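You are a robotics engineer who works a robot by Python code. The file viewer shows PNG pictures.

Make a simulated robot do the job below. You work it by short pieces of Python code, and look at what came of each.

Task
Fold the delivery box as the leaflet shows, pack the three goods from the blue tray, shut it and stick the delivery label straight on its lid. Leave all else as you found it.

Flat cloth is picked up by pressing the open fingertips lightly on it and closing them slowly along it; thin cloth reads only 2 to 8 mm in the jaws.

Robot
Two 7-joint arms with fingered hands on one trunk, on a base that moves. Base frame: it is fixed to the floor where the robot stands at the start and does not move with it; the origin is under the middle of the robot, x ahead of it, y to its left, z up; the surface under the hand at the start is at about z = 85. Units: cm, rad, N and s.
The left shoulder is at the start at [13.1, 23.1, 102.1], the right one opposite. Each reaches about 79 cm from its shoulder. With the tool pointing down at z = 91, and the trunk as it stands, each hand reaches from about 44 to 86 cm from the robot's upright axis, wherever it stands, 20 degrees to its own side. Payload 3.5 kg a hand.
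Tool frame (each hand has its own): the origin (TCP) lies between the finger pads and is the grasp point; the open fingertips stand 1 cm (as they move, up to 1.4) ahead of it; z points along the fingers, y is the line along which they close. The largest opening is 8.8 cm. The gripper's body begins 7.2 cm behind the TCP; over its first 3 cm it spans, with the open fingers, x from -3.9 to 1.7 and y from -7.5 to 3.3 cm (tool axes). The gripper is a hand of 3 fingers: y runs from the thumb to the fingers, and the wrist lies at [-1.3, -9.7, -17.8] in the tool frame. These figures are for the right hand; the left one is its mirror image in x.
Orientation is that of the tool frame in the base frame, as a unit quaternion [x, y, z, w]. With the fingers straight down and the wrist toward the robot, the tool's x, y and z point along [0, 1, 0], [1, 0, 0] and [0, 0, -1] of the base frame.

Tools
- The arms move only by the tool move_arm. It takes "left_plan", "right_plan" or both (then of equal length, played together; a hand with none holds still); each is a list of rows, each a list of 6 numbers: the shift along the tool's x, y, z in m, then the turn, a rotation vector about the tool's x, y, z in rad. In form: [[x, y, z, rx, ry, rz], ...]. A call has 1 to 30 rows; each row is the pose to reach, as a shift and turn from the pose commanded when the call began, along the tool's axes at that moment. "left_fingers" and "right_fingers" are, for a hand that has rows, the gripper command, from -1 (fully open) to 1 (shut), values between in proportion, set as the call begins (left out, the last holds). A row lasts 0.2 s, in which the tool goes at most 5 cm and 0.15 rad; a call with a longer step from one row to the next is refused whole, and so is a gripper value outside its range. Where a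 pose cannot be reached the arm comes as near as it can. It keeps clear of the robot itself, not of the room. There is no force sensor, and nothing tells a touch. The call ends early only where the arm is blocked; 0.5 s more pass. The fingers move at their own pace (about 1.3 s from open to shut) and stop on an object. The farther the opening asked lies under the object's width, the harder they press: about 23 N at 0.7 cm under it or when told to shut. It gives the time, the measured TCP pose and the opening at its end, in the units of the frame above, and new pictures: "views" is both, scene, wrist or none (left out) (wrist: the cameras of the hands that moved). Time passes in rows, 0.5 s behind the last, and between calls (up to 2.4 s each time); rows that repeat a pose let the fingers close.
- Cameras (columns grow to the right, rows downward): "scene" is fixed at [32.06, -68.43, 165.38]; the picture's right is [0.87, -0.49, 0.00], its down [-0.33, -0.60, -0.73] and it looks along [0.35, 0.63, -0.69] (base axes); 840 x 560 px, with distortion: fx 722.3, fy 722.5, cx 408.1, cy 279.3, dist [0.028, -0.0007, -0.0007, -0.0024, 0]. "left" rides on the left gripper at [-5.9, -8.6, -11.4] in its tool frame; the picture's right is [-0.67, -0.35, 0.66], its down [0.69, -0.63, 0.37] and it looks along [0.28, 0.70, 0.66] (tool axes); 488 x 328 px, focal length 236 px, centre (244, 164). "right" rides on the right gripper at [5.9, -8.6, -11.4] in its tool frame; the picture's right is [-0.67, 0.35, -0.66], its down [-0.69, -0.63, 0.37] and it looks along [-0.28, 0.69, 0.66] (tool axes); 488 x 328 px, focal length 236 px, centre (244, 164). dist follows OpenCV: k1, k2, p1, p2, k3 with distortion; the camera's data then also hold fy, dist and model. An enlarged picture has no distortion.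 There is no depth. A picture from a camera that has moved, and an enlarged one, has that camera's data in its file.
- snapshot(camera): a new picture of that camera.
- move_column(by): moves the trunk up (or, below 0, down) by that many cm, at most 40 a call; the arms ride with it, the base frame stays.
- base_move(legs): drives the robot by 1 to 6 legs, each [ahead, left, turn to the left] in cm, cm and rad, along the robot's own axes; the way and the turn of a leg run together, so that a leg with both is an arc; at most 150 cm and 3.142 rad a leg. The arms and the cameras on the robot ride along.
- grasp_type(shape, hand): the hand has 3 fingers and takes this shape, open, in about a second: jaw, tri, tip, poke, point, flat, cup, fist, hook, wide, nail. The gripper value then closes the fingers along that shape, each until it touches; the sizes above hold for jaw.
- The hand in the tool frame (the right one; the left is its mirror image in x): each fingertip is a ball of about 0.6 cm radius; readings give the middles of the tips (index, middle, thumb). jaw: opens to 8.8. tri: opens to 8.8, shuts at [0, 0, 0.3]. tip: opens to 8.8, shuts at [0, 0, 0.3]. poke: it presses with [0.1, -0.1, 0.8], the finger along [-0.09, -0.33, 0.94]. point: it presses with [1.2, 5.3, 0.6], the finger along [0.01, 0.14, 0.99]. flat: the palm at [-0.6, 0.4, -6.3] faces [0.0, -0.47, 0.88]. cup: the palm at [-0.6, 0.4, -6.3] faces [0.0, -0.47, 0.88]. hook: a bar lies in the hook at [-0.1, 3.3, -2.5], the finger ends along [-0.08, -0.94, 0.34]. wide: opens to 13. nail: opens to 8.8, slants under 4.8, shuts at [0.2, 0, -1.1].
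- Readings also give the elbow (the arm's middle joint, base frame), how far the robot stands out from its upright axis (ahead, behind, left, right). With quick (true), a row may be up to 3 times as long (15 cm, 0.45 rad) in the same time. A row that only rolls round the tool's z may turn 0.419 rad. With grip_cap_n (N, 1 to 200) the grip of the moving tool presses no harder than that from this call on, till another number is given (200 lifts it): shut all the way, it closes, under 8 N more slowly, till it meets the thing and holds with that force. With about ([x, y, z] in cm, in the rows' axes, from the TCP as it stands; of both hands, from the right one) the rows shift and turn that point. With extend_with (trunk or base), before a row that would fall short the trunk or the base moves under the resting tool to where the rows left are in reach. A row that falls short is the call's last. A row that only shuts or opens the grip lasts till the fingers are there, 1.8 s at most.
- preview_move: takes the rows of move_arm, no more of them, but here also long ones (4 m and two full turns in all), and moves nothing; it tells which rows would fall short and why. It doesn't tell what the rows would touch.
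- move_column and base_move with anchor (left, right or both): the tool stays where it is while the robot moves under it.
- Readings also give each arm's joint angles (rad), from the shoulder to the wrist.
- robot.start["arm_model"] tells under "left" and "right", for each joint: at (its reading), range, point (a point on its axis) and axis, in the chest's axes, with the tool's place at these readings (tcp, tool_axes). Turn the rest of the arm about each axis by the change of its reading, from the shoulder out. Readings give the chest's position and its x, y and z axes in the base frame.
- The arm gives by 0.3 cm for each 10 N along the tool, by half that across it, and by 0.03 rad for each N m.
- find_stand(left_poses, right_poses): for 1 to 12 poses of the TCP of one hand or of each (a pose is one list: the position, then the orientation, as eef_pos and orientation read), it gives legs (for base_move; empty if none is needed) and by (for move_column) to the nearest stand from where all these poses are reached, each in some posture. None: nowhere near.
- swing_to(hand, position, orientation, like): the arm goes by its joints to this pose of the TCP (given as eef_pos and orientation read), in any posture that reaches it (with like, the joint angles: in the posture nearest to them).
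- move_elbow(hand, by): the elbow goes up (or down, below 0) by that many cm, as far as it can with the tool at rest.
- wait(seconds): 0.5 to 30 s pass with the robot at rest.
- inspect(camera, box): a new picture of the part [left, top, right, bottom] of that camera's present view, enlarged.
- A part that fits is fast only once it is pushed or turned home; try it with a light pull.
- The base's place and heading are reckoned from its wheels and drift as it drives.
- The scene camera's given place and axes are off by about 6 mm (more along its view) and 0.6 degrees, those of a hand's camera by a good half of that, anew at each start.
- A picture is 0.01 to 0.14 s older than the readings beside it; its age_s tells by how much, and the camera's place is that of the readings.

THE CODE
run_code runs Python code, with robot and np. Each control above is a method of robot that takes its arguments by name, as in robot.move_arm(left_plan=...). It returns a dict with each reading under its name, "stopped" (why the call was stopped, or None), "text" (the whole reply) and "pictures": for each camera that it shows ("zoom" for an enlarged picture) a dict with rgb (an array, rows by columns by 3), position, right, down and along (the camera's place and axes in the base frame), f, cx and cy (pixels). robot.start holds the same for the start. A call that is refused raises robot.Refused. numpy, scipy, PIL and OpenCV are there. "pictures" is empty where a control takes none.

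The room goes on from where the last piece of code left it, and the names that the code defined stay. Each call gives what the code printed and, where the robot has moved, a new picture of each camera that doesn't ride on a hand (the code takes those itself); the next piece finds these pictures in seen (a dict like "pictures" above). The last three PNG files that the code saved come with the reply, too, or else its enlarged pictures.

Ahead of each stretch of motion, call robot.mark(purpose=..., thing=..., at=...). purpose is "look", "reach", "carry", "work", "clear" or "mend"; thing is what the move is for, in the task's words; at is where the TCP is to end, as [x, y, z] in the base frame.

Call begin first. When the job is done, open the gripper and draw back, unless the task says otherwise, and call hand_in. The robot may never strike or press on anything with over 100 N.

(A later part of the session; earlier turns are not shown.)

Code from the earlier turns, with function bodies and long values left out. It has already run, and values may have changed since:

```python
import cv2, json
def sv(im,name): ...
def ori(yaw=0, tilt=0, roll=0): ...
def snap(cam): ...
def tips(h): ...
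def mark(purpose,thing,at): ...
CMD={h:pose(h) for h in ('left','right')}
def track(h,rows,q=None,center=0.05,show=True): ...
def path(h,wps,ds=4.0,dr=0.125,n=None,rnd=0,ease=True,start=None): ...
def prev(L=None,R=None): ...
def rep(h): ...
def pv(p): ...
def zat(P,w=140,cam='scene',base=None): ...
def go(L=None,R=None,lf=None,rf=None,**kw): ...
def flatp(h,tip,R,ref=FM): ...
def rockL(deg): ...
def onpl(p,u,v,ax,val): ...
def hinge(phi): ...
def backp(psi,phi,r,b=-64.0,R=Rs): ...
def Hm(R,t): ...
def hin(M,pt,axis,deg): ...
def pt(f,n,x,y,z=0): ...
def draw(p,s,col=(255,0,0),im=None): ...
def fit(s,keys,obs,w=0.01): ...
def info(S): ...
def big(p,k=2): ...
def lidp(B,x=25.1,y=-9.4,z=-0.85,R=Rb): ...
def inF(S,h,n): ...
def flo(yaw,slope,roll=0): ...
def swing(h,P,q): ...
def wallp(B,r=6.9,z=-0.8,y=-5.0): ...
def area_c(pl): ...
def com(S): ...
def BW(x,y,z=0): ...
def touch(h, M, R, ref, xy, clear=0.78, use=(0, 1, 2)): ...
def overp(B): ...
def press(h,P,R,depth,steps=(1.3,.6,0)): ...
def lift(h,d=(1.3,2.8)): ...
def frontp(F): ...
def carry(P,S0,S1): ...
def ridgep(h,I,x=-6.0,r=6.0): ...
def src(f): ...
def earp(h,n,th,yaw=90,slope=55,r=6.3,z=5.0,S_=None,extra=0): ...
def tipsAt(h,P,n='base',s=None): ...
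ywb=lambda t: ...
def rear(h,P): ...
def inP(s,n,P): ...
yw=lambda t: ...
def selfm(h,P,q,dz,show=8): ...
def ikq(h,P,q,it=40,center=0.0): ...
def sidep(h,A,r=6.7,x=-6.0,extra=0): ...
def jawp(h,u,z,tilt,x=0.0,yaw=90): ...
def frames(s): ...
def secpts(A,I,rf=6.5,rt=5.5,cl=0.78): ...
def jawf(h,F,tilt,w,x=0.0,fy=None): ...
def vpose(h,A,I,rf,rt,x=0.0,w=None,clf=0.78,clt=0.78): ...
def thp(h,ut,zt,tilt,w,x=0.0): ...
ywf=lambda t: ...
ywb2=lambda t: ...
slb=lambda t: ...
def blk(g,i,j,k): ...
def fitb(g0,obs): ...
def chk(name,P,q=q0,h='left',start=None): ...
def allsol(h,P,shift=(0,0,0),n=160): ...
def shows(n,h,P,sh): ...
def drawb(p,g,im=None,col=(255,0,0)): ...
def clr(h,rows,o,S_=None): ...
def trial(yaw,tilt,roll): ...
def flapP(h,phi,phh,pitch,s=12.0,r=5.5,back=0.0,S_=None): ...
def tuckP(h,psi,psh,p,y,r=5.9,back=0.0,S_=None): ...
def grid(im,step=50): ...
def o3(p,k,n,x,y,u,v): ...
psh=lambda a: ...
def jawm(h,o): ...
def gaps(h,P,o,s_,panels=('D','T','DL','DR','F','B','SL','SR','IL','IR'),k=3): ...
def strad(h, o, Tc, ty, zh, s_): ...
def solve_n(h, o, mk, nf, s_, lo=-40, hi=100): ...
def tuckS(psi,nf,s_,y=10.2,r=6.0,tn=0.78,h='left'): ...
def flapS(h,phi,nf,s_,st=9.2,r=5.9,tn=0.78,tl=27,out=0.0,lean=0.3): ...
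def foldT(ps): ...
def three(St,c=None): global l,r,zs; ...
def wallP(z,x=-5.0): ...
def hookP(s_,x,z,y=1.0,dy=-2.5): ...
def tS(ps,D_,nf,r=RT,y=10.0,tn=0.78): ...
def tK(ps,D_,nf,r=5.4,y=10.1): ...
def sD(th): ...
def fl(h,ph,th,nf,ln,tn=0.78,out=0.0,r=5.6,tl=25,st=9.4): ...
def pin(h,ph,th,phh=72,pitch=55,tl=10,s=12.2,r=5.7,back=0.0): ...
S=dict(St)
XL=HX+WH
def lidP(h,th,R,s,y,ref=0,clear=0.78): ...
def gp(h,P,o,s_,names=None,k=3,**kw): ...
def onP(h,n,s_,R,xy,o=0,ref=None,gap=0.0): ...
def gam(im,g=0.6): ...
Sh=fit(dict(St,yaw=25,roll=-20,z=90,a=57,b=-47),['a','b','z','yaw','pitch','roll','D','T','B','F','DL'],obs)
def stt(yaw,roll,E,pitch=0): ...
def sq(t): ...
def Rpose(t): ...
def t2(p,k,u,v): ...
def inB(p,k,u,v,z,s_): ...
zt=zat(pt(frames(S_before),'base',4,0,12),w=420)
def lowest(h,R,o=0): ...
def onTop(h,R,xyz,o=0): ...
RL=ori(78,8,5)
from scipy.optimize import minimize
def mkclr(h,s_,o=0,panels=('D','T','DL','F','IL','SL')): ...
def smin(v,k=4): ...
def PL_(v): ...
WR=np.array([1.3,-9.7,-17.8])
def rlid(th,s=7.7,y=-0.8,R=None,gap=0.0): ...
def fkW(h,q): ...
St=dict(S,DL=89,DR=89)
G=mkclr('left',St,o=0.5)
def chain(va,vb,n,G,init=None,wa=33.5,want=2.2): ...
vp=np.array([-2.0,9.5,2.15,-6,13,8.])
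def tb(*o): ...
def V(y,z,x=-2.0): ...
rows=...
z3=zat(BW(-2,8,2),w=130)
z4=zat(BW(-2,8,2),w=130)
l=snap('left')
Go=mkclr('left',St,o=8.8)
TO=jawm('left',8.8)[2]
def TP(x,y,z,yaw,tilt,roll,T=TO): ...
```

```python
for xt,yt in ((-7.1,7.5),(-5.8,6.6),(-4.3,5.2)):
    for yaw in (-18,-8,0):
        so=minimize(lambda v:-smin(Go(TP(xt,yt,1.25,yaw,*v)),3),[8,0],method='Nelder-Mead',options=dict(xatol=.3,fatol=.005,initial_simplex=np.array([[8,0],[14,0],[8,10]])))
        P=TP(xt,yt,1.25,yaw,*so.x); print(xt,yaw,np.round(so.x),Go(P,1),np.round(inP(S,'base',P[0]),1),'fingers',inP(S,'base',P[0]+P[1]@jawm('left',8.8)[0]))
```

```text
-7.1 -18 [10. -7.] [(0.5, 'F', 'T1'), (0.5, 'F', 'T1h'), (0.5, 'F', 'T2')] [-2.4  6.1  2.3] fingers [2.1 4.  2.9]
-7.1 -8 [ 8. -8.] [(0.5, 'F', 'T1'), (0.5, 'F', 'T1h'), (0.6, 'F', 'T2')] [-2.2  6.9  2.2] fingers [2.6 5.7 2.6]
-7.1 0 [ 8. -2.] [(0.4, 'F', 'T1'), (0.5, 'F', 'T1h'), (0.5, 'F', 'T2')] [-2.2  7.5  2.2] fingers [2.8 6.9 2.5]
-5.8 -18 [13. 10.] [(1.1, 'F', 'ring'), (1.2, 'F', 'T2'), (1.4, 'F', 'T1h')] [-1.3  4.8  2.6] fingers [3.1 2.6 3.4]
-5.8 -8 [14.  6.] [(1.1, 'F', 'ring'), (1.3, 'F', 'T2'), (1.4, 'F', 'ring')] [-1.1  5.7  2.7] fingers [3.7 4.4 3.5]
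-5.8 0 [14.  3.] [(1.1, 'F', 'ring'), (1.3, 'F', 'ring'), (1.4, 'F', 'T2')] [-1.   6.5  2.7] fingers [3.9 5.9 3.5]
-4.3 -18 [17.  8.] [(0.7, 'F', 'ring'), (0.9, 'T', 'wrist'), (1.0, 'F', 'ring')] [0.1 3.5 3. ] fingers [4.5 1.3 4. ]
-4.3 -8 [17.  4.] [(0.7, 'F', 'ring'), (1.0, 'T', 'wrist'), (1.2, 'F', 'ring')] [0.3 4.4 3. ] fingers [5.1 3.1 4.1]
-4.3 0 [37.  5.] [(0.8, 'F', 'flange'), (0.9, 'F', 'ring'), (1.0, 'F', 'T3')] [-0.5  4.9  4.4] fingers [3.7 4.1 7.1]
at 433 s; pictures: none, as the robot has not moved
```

```python
W0=TP(-7.1,7.5,1.25,-3,8,-3); Wu=TP(-7.1,7.5,2.6,-3,10.5,0)
print(Go(Wu,1),Go(W0,1))
rows=path('left',[V(8.0,3.0),Wu],n=5,ease=False)+[Wu]*2+path('left',[W0],n=4,start=Wu)
print([Go(x,1)[0] for x in rows])
go(L=rows,lf=-1)
print([inP(S,'base',t).tolist() for t in tips('left')])
z5=zat(BW(-2,8,2),w=170); sv(cv2.resize(gam(z5['rgb'],.55),None,fx=1.6,fy=1.6,interpolation=cv2.INTER_CUBIC),'a.png')
l=snap('left'); sv(cv2.resize(gam(l['rgb']),None,fx=3,fy=3,interpolation=cv2.INTER_CUBIC),'b.png')
```

```text
[(0.4, 'F', 'T2'), (0.4, 'F', 'T1h'), (0.4, 'F', 'T1')] [(0.4, 'F', 'T1'), (0.5, 'F', 'T1h'), (0.5, 'F', 'T2')]
[(0.4, 'F', 'T2'), (0.4, 'F', 'T2'), (0.4, 'F', 'T2'), (0.4, 'F', 'T2'), (0.4, 'F', 'T2'), (0.4, 'F', 'T2'), (0.4, 'F', 'T2'), (0.4, 'F', 'T2'), (0.4, 'F', 'T1'), (0.4, 'F', 'T1'), (0.4, 'F', 'T1')]
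left tcp [ 51.35 -44.33  87.41] off [0.11 0.13 0.05] rot [-0.1 -0.1 -0. ] w 8.69 q [ 1.69  0.95 -1.11  2.02  1.39 -1.76  1.96] elbow [ 32. -14. 101.]
   tips [[55.97, -45.07, 87.87], [56.39, -43.59, 87.73], [46.4, -44.08, 86.61]] tool [[-0.52, 4.67, 0.23], [0.98, 5.0, 0.33], [0.03, -5.02, 0.09]]
[[2.5, 6.5, 2.7], [3.0, 8.0, 2.6], [-7.0, 7.7, 1.4]]
at 436 s; pictures: scene, a.png, b.png
```

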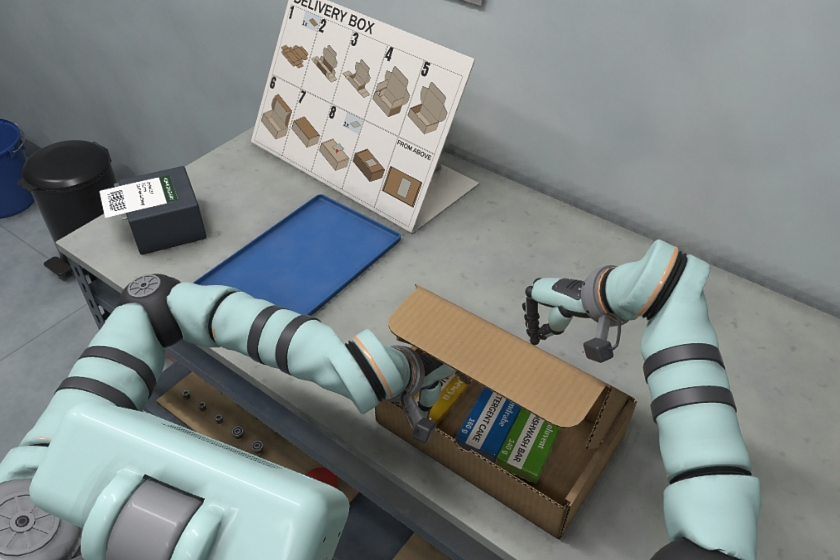

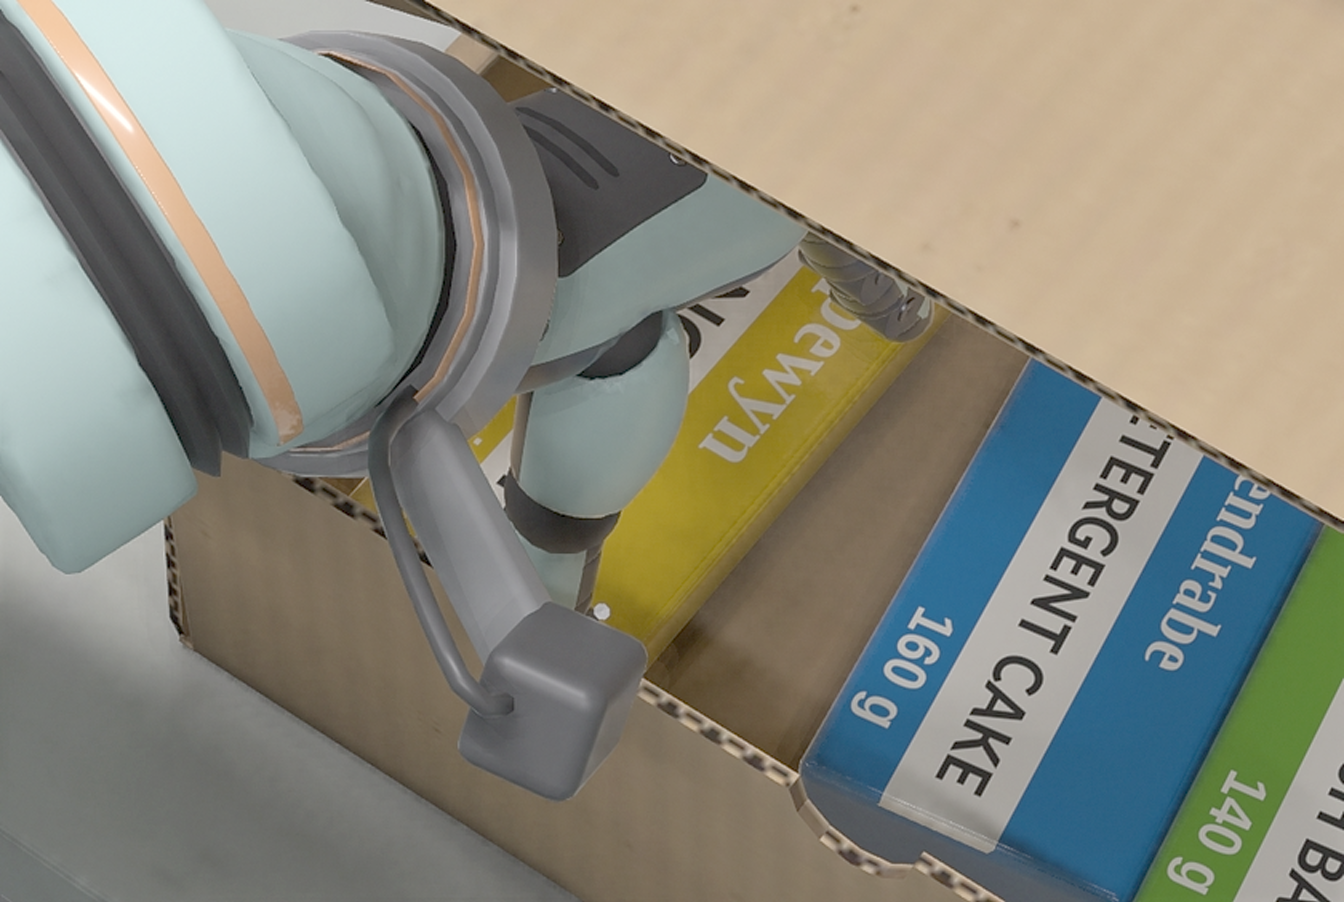

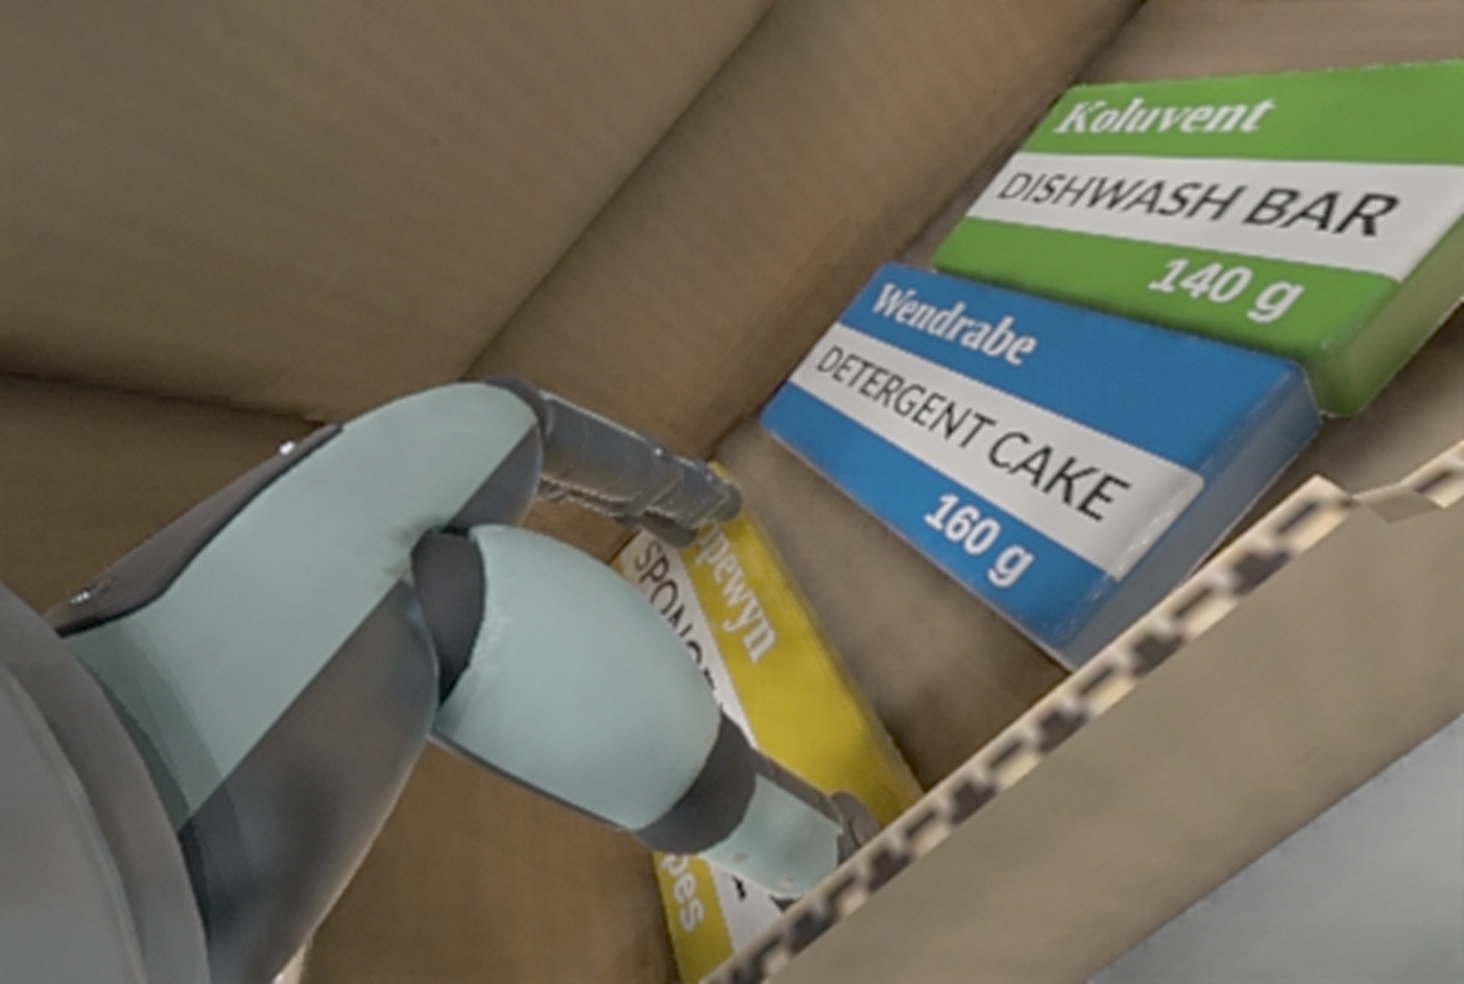

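```python
W0b=TP(-6.8,7.3,1.05,-3,9,-2); W1=TP(-5.8,6.55,1.05,-3,14,4); W2=TP(-4.4,5.3,1.1,-4,17,4)
rows=path('left',[W0b,W1,W2],n=10)
print([Go(x,1)[0] for x in rows[::3]])
go(L=rows)
print([inP(S,'base',t).tolist() for t in tips('left')])
z5=zat(BW(-2,8,2),w=170); sv(cv2.resize(gam(z5['rgb'],.55),None,fx=1.6,fy=1.6,interpolation=cv2.INTER_CUBIC),'a.png')
l=snap('left'); sv(cv2.resize(gam(l['rgb']),None,fx=3,fy=3,interpolation=cv2.INTER_CUBIC),'b.png')
```

```text
[(0.6, 'F', 'T1'), (1.0, 'F', 'T2'), (1.0, 'F', 'ring'), (0.6, 'F', 'ring')]
left tcp [ 53.76 -46.97  88.04] off [ 0.02 -0.12  0.07] rot [-0.2  0.4 -0.2] w 8.69 q [ 1.74  0.83 -1.18  1.95  1.23 -1.84  1.96] elbow [ 34. -17. 101.]
   tips [[58.25, -47.9, 89.12], [58.7, -46.43, 89.21], [48.61, -46.55, 86.48]] tool [[-0.52, 4.67, 0.23], [0.98, 5.0, 0.33], [-0.06, -5.4, 0.02]]
[[4.8, 3.7, 3.9], [5.2, 5.1, 4.0], [-4.8, 5.2, 1.3]]
at 438 s; pictures: scene, a.png, b.png
```

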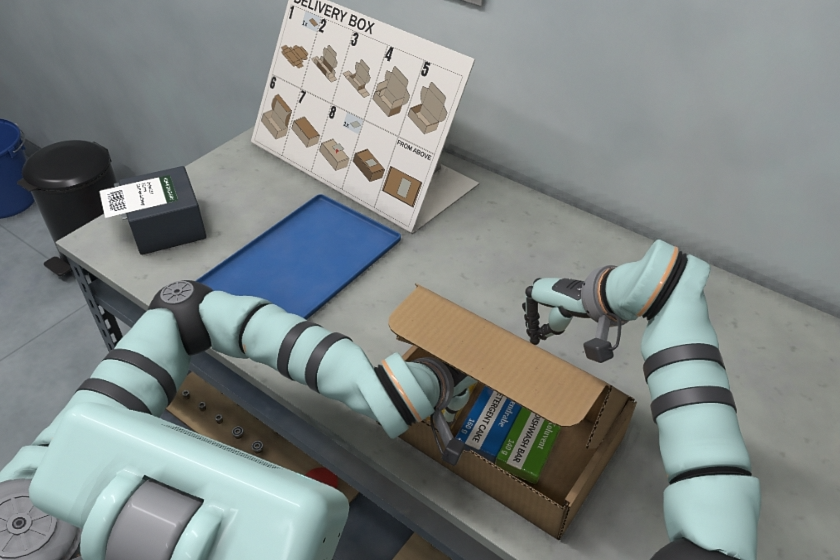

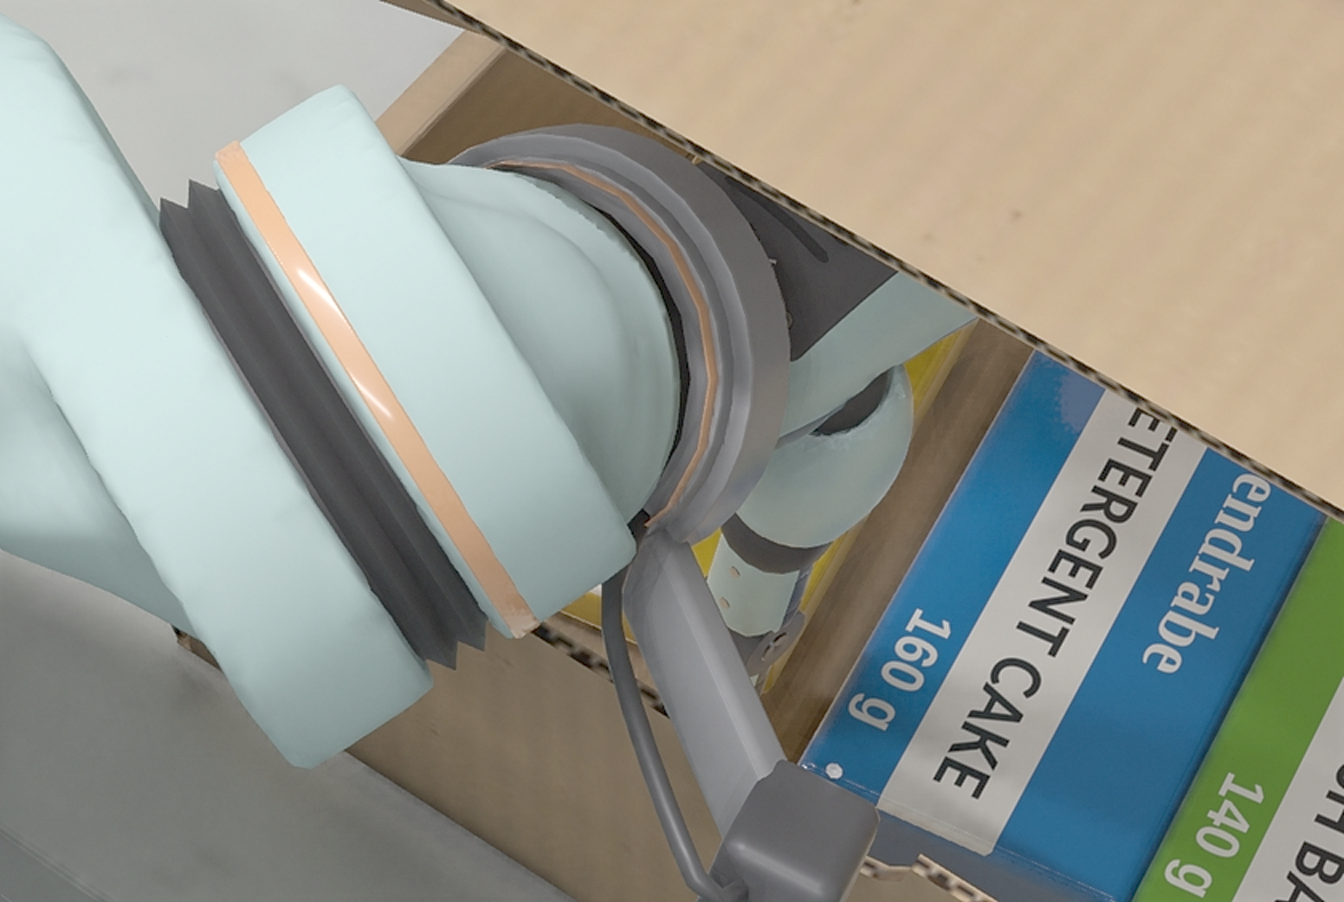

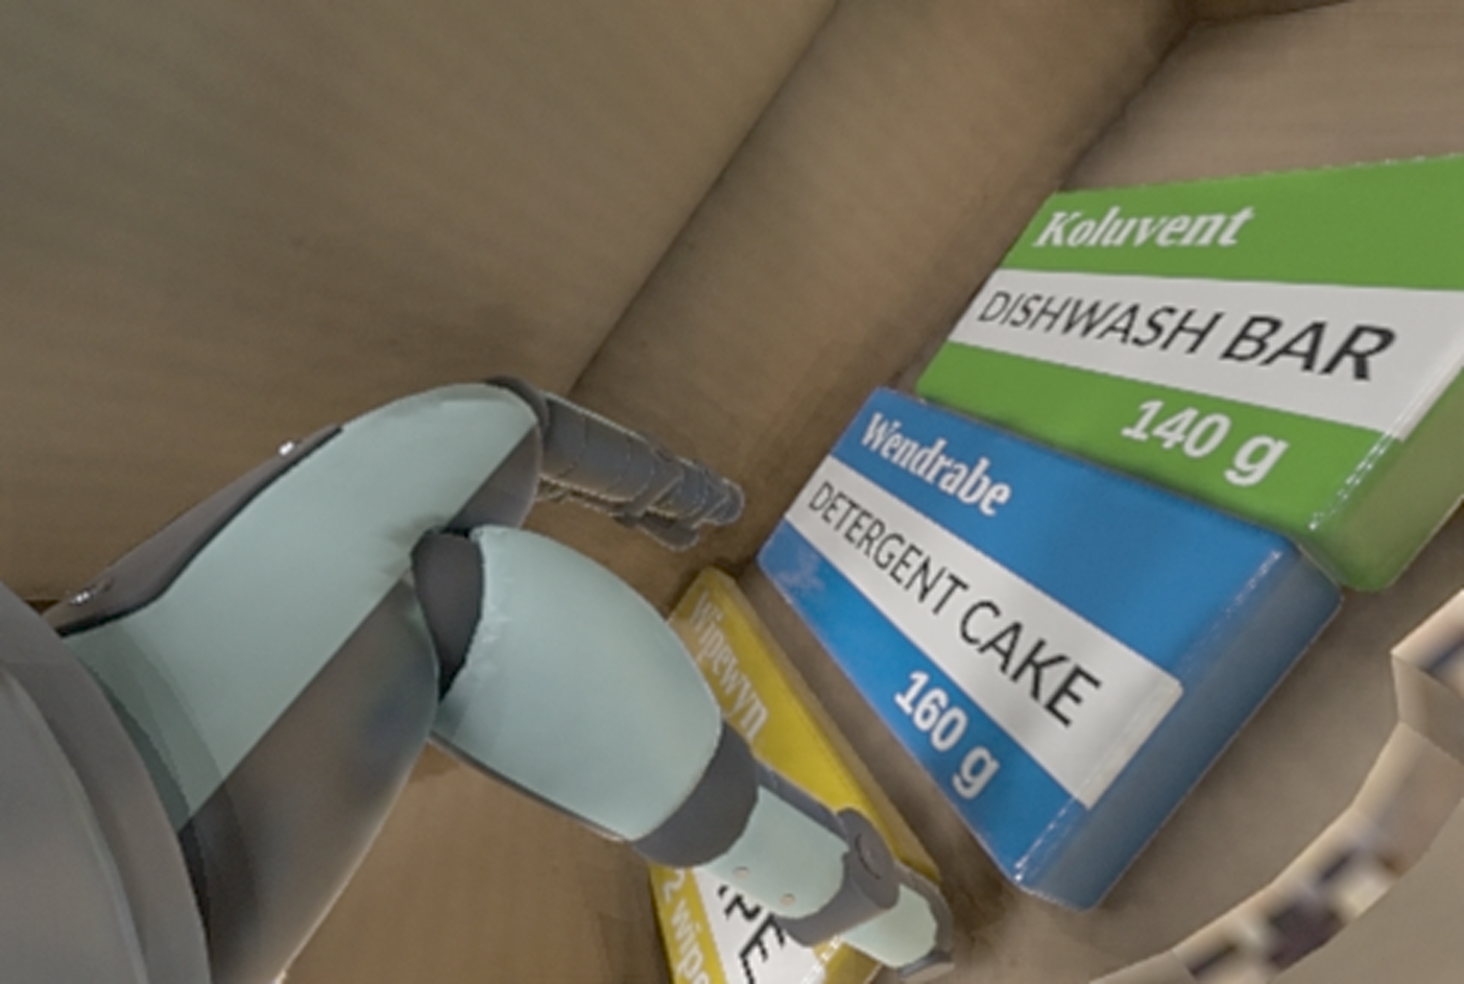

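```python
print('right bottom',inB(z5,1.6,982,322,0.1,S),inB(z5,1.6,772,698,0.1,S),'top',inB(z5,1.6,950,335,1.5,S))
print('L cam right top',inB(l,3,712,570,1.5,S),inB(l,3,800,712,1.5,S),inB(l,3,905,860,1.5,S),' left top',inB(l,3,650,870,1.5,S),inB(l,3,672,982,1.5,S))
print('cake',inB(l,3,762,558,2.1,S),inB(l,3,1015,878,2.1,S),inB(l,3,1290,545,2.1,S),'bar',inB(l,3,1052,196,2,S),inB(l,3,1460,157,2,S),inB(l,3,1312,527,2,S))
print('back floor corner right',inB(l,3,1195,22,0,S))
```

```text
right bottom [4.8 6.2 0.1] [-3.9  4.7  0.1] top [3.3 5.9 1.5]
L cam right top [7.3 6.5 1.5] [0.1 5.4 1.5] [-4.1  4.6  1.5]  left top [ 0.2 10.9  1.5] [-2.5 10.6  1.5]
cake [4.4 4.3 2.1] [-5.7  2.9  2.1] [-5.  -2.4  2.1] bar [ 5.1 -6.7  2. ] [-2.6 -7.9  2. ] [-4.9 -2.8  2. ]
back floor corner right [  8.6 -13.4   0. ]
at 438 s; pictures: none, as the robot has not moved
```

```python
W3=TP(-4.4,4.5,1.1,-4,17,4); W4=TP(-5.6,4.6,1.3,-4,15,4); W5=TP(-5.9,4.9,3.0,-7,16,7)
rows=path('left',[W3],n=4)+path('left',[W4],n=2,start=W3,ease=False)+path('left',[W5],n=3,start=W4,ease=False)
print([Go(x,1)[0] for x in rows])
go(L=rows)
l=snap('left'); sv(cv2.resize(gam(l['rgb']),None,fx=3,fy=3,interpolation=cv2.INTER_CUBIC),'b.png')
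va=np.r_[inP(S,'base',W5[0]),-7,16,7]; vb=np.array([-15.5,4,13.5,-45,18,12.])
X2=chain(va,vb,7,G,np.array([[-1.8,4.7,5.3,-14,19,11],[-3,4.7,6.8,-23,21,17],[-4.6,4.7,8.2,-31,21,23],[-6.4,4.7,9.5,-40,20,27],[-8.5,4.7,10.6,-45,20,26],[-11,4.5,11.3,-46,19,22],[-13.3,4.3,12.2,-46,18,17]]),wa=29)
for v in X2: P=PL_(v); print(np.round(v,1),G(P,1),np.round(P[0]+P[1]@WR))
o=track('left',path('left',[PL_(v) for v in X2[1:]],ds=2),show=2)
```

```text
[(0.6, 'F', 'ring'), (0.6, 'F', 'ring'), (0.6, 'F', 'ring'), (0.6, 'F', 'ring'), (0.8, 'F', 'ring'), (1.1, 'F', 'ring'), (1.4, 'F', 'T2'), (1.3, 'F', 'T2'), (1.2, 'F', 'T2')]
left tcp [ 52.26 -47.68  89.68] off [ 0.01 -0.08 -0.1 ] rot [-0.   0.2  0.2] w 8.69 q [ 1.79  0.82 -1.17  1.98  1.32 -1.9   1.94] elbow [ 34. -18. 102.]
   tips [[56.79, -48.86, 90.62], [57.22, -47.42, 90.84], [47.51, -46.87, 88.24]] tool [[-0.52, 4.74, 0.29], [0.98, 5.0, 0.33], [0.06, -5.03, 0.09]]
[-1.2  4.1  4.6 -7.  16.   7. ] [(1.4, 'T', 'ring'), (1.7, 'T', 'ring'), (1.8, 'T', 'wrist')] [ 38. -46. 104.]
[ -2.1   4.1   5.4 -12.6  22.4  13.8] [(2.0, 'F', 'T2h'), (2.1, 'F', 'T3'), (2.5, 'T', 'ring')] [ 36. -46. 103.]
[ -3.1   4.1   7.  -18.3  23.8  19.3] [(2.1, 'F', 'T2'), (2.1, 'F', 'T2h'), (2.3, 'T', 'ring')] [ 34. -45. 104.]
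[ -4.4   4.1   8.4 -23.9  23.9  24.3] [(2.1, 'F', 'T1h'), (2.1, 'F', 'T2'), (2.4, 'T', 'palm')] [ 33. -45. 105.]
[ -6.2   4.    9.6 -29.   22.9  27.7] [(1.9, 'T', 'palm'), (2.0, 'F', 'T1'), (2.3, 'F', 'T0')] [ 31. -44. 107.]
[ -8.1   4.   10.8 -33.6  19.6  26.8] [(1.9, 'F', 'T0'), (2.1, 'T', 'palm'), (2.3, 'T', 'M3')] [ 30. -43. 109.]
[-10.2   4.   11.7 -37.6  15.5  22.2] [(2.1, 'T', 'M3'), (2.6, 'T', 'M2h'), (3.0, 'F', 'I0')] [ 29. -43. 111.]
[-12.6   4.   12.6 -41.7  13.7  16.4] [(3.2, 'T', 'M3'), (3.3, 'T', 'M2h'), (3.6, 'T', 'M2')] [ 29. -41. 113.]
[-15.5   4.   13.5 -45.   18.   12. ] [(5.7, 'T', 'M2'), (5.8, 'T', 'M2h'), (5.9, 'T', 'M1h')] [ 26. -39. 113.]
0 [ 1.79  0.83 -1.18  2.01  1.26 -1.89  1.89] err 0.00 elbow [ 34. -18. 102.] wrist [ 37. -46. 104.]
2 [ 1.8   0.88 -1.2   2.12  1.16 -1.85  1.74] err 0.00 elbow [ 33. -17. 103.] wrist [ 34. -45. 104.]
4 [ 1.86  0.94 -1.19  2.23  1.2  -1.81  1.55] err 0.00 elbow [ 33. -16. 105.] wrist [ 32. -44. 106.]
6 [ 1.93  1.   -1.12  2.29  1.4  -1.75  1.47] err 0.00 elbow [ 32. -14. 108.] wrist [ 30. -43. 110.]
8 [ 1.93  1.09 -1.02  2.33  1.58 -1.61  1.4 ] err 0.00 elbow [ 30. -12. 108.] wrist [ 29. -41. 113.]
10 [ 1.88  1.15 -0.94  2.43  1.56 -1.51  1.39] err 0.00 elbow [ 29. -10. 108.] wrist [ 26. -39. 113.]
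at 441 s; pictures: scene, b.png
```

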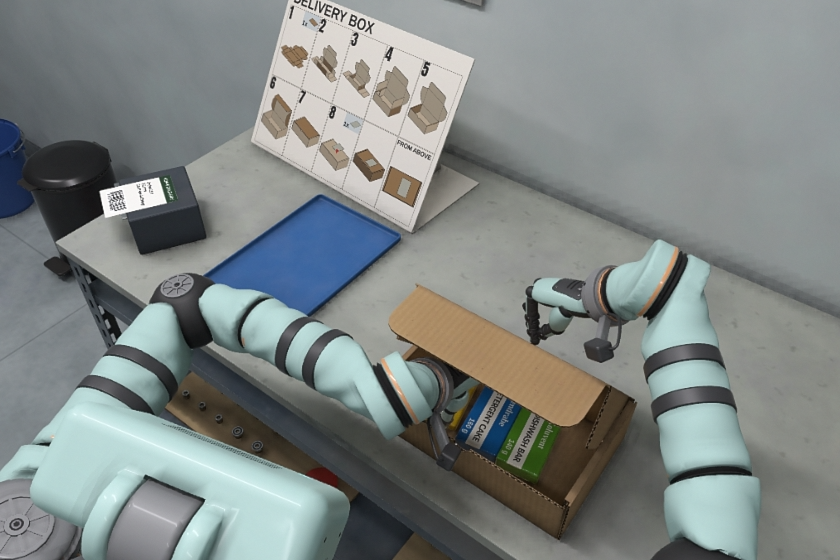

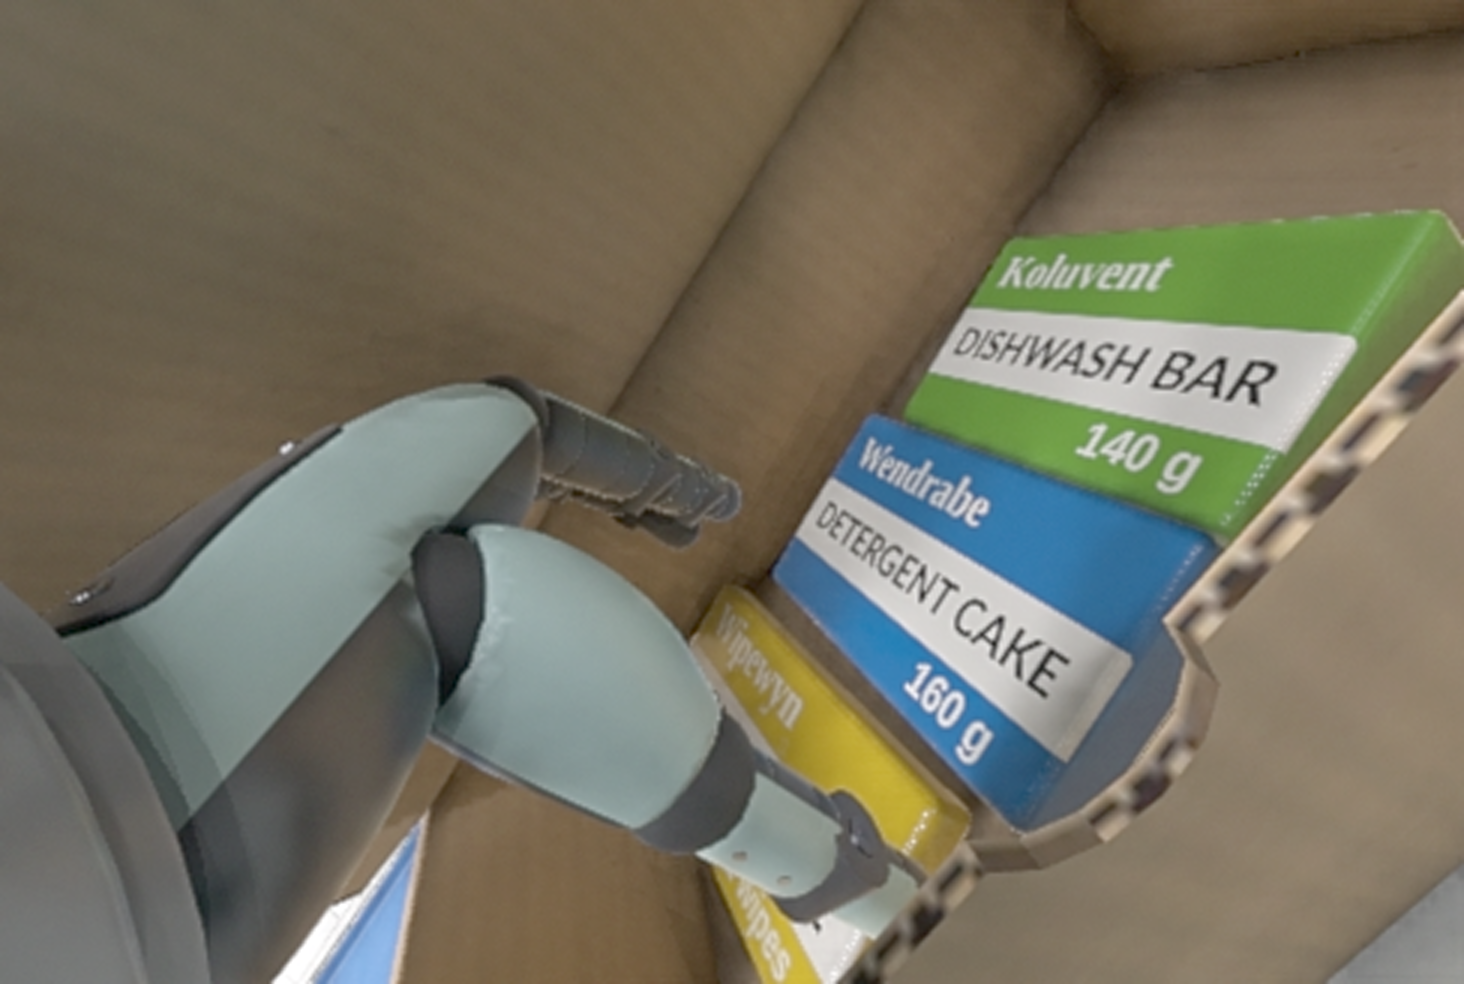

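```python
X2[-1]=[-15,3.8,14.2,-48,12,10]
P1_=PL_(X2[1])
rows=path('left',[P1_],n=5,ease=False)+path('left',[PL_(v) for v in X2[2:]],ds=1.9,start=P1_)
for i,x in enumerate(rows[:7]): print(mkclr('left',St,o=max(0,8.8-1.35*(i+1)))(x,1)[0])
prev(rows,None)
mark('reach','tuck of the lid',rows[-1][0])
go(L=rows,lf=1); rep('right')
three(St)
```

```text
(1.4, 'F', 'T2')
(1.6, 'F', 'T2')
(1.7, 'F', 'T2h')
(1.7, 'F', 'T2h')
(1.7, 'F', 'T2h')
(1.9, 'F', 'T2h')
(2.1, 'F', 'T2')
every row is in reach
left fingertips at the last pose, as now bent (base frame): [[58.5, -31.2, 99.9], [59.4, -30.0, 100.3], [50.2, -26.4, 98.2]]
left tcp [ 38.43 -47.9   99.36] off [-0.05  0.15 -0.01] rot [0.2 0.  0.2] w 2.82 q [ 1.93  1.13 -0.92  2.33  1.74 -1.53  1.28] elbow [ 29. -11. 109.]
   tips [[41.12, -51.81, 99.95], [39.31, -47.46, 99.25], [37.5, -46.96, 98.78]] tool [[-0.52, 4.74, 0.29], [0.91, 0.2, 0.32], [-0.16, -1.41, 0.28]]
right tcp [ 58.63 -52.43  99.01] off [ 0.08 -0.08 -0.21] rot [-0.2 -0.   0. ] w 0.0 q [ 2.02  0.71 -1.18  0.91 -1.4   1.49  2.03] elbow [ 35. -79. 108.]
   tips [[58.22, -52.65, 98.89], [59.54, -52.17, 98.55], [59.1, -52.33, 99.05]] tool [[0.34, -0.32, 0.11], [-0.87, 0.39, 0.44], [-0.44, 0.2, -0.05]]
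at 446 s; pictures: scene, a.png, b.png, c.png
```

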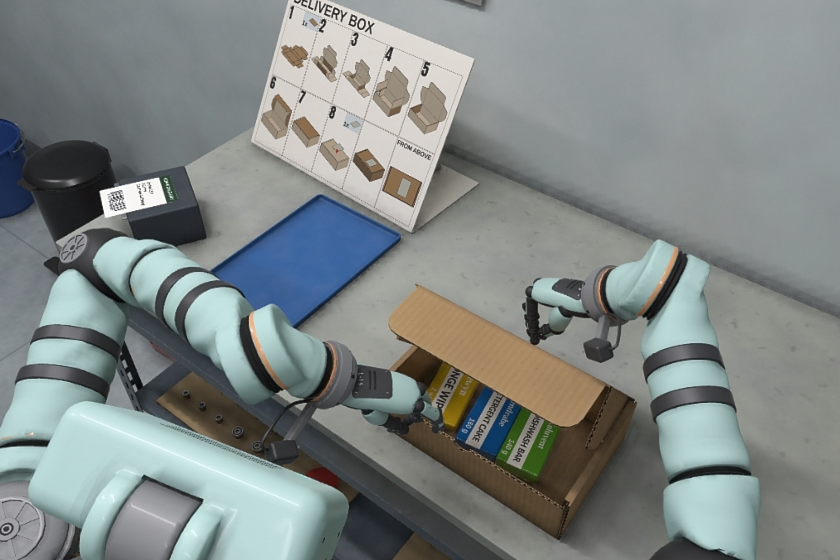

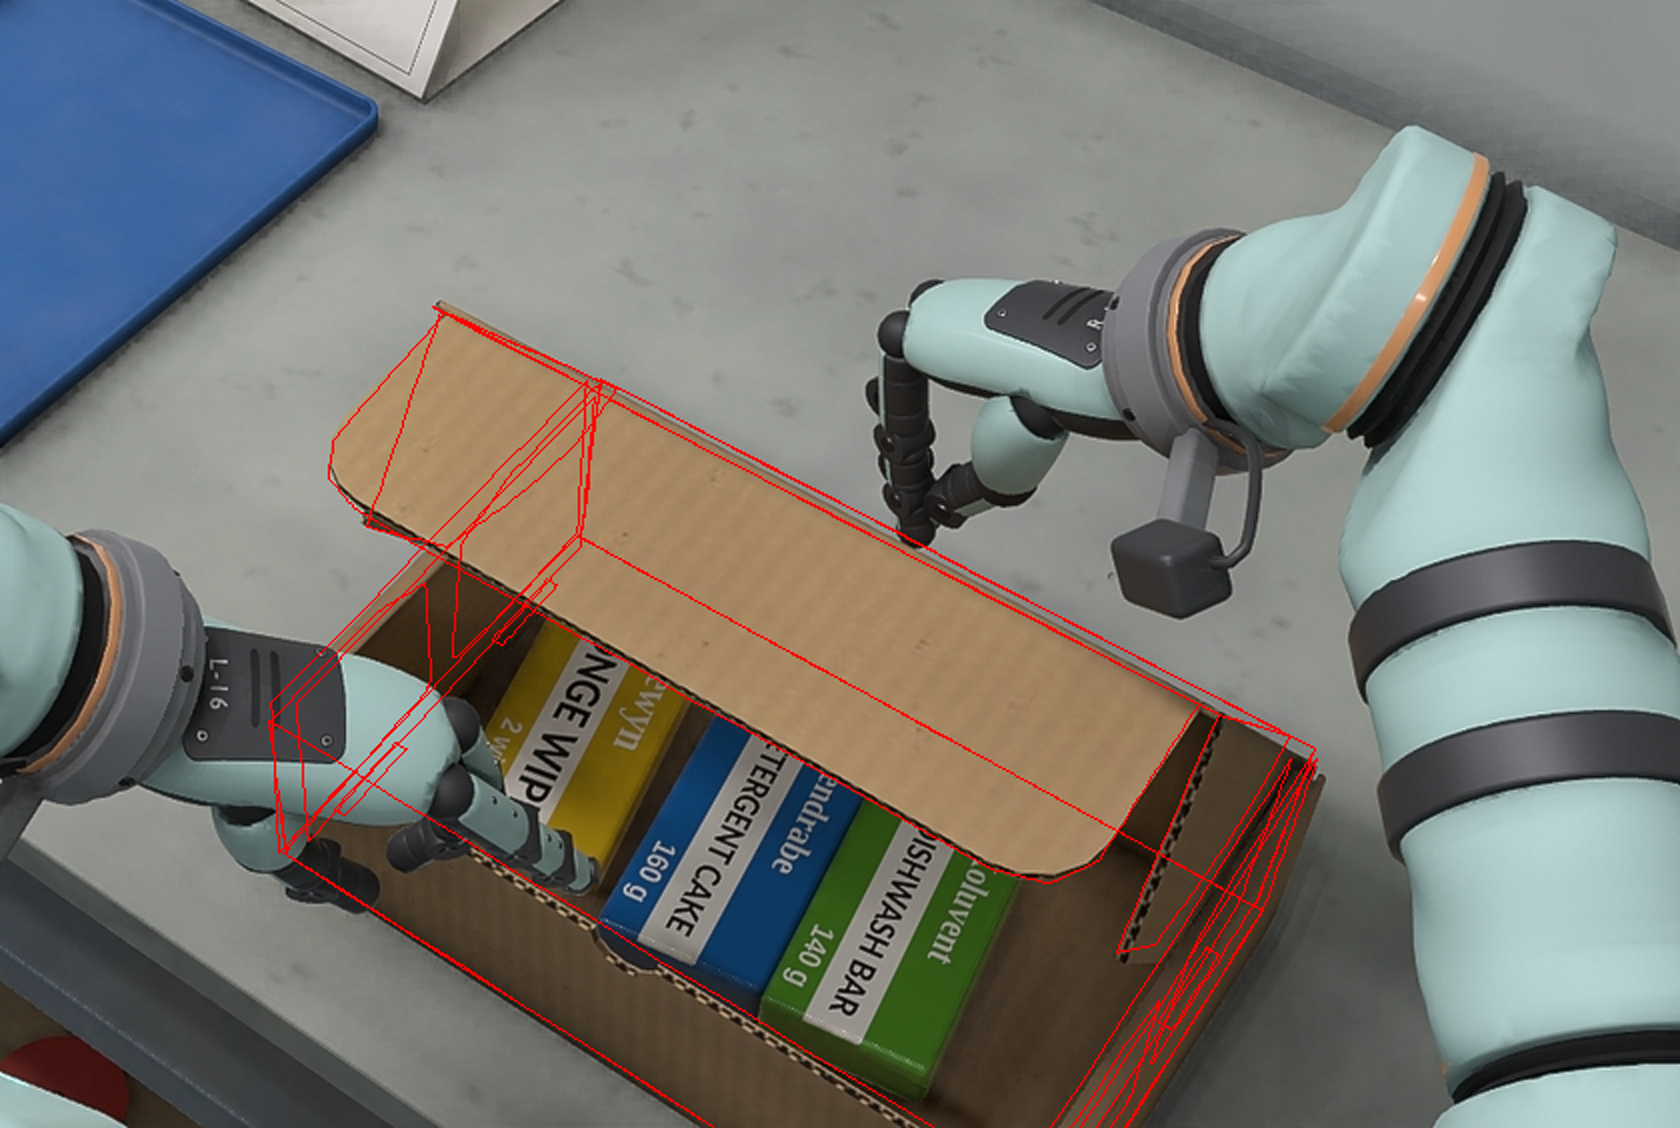

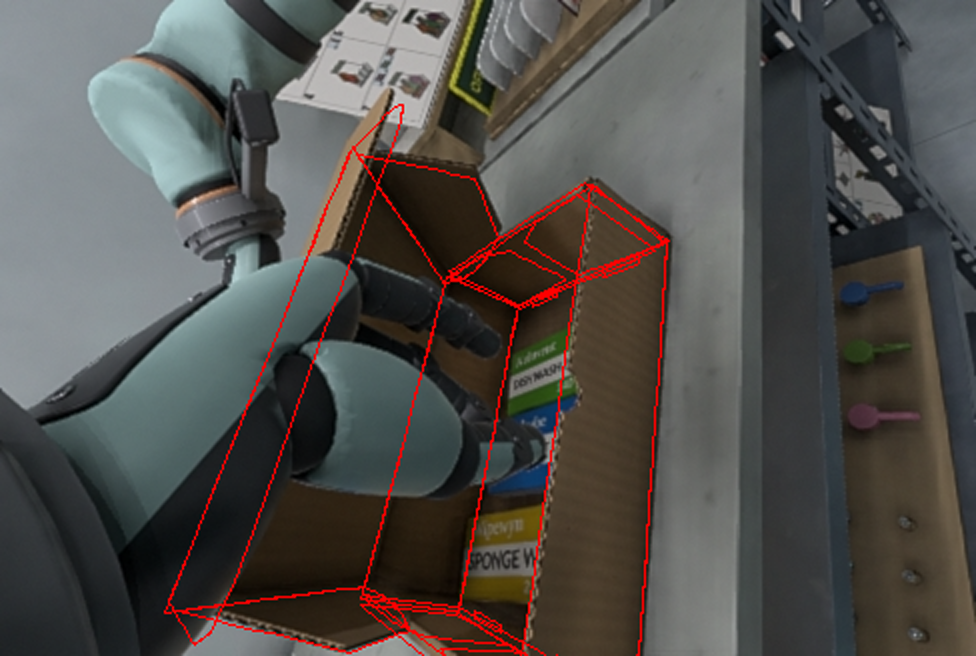

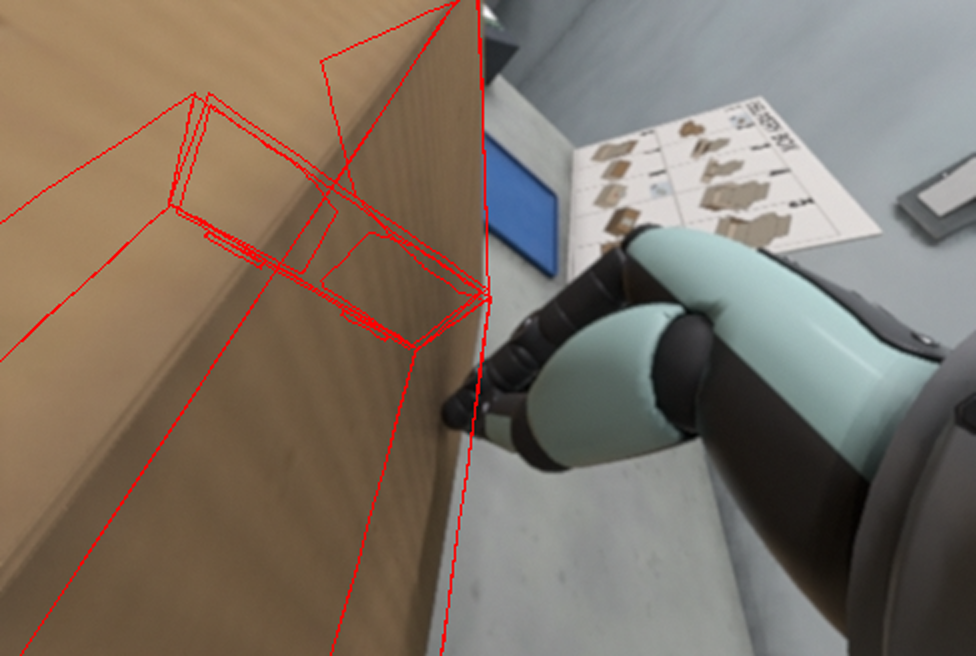

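```python
RI=np.array([0.34,-0.25,0.14])
def rlid(th,s=7.6,y=-0.8,R=None,gap=0.0):
    R=RL if R is None else R; M=frames(sD(th))['D']
    return (M@np.array([XL+s,y,-0.5-gap,1.]))[:3]-R@RI,R
print(np.round(rlid(49)[0],2),np.round(CMD['right'][0],2))
La=PL_([-15.3,3.2,20.5,-50,12,6]); Lb=PL_([-13,2,19,-50,14,4])
Lr=path('left',[La],n=5)+[La]*4+path('left',[Lb],n=4,start=La)
u=np.linspace(0,1,10)[1:]; ths=49+(27.5-49)*(0.5-0.5*np.cos(np.pi*u))
Rr=[CMD['right']]*4+[rlid(t) for t in ths]
for i,(a_,t) in enumerate(zip(Lr,[49]*4+list(ths))): print(round(t),mkclr('left',dict(sD(t),DL=89),o=8.8)(a_,1)[0],end=' ')
mark('work','lid of the delivery box: lower it',Rr[-1][0])
go(L=Lr,R=Rr,lf=0.8)
St=dict(sD(27.5),DL=89,DR=89); three(St)
```

```text
[ 58.62 -52.23  99.22] [ 58.54 -52.35  99.22]
49 (1.9, 'T', 'M1h') 49 (1.7, 'T', 'M1') 49 (2.0, 'T', 'M0') 49 (2.2, 'T', 'M0') 48 (2.5, 'T', 'M0') 46 (2.6, 'T', 'M0') 44 (3.1, 'T', 'M0') 40 (4.0, 'T', 'M0') 36 (5.0, 'T', 'M0') 33 (5.4, 'T', 'M0') 30 (5.3, 'T', 'M0') 28 (4.9, 'T', 'M0') 28 (4.7, 'T', 'M0') left tcp [ 40.48 -49.94 104.06] off [-0.02 -0.12 -0.11] rot [0.2 0.3 0.2] w 0.8 q [ 1.96  1.09 -0.87  2.13  1.86 -1.46  1.14] elbow [ 29. -13. 109.]
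   tips [[40.84, -51.17, 103.93], [41.85, -50.1, 104.05], [39.89, -49.13, 103.47]] tool [[-0.53, 1.11, 0.37], [0.94, 0.95, 0.31], [0.03, -1.12, 0.34]]
right tcp [ 56.57 -52.36  97.35] off [-0.15 -0.1   0.24] rot [ 0.  -0.1  0. ] w 0.0 q [ 1.96  0.78 -1.16  1.1  -1.4   1.4   2.15] elbow [ 34. -82. 107.]
   tips [[56.16, -52.58, 97.23], [57.47, -52.09, 96.9], [57.04, -52.26, 97.39]] tool [[0.34, -0.32, 0.11], [-0.87, 0.39, 0.44], [-0.44, 0.2, -0.05]]
at 449 s; pictures: scene, a.png, b.png, c.png
```

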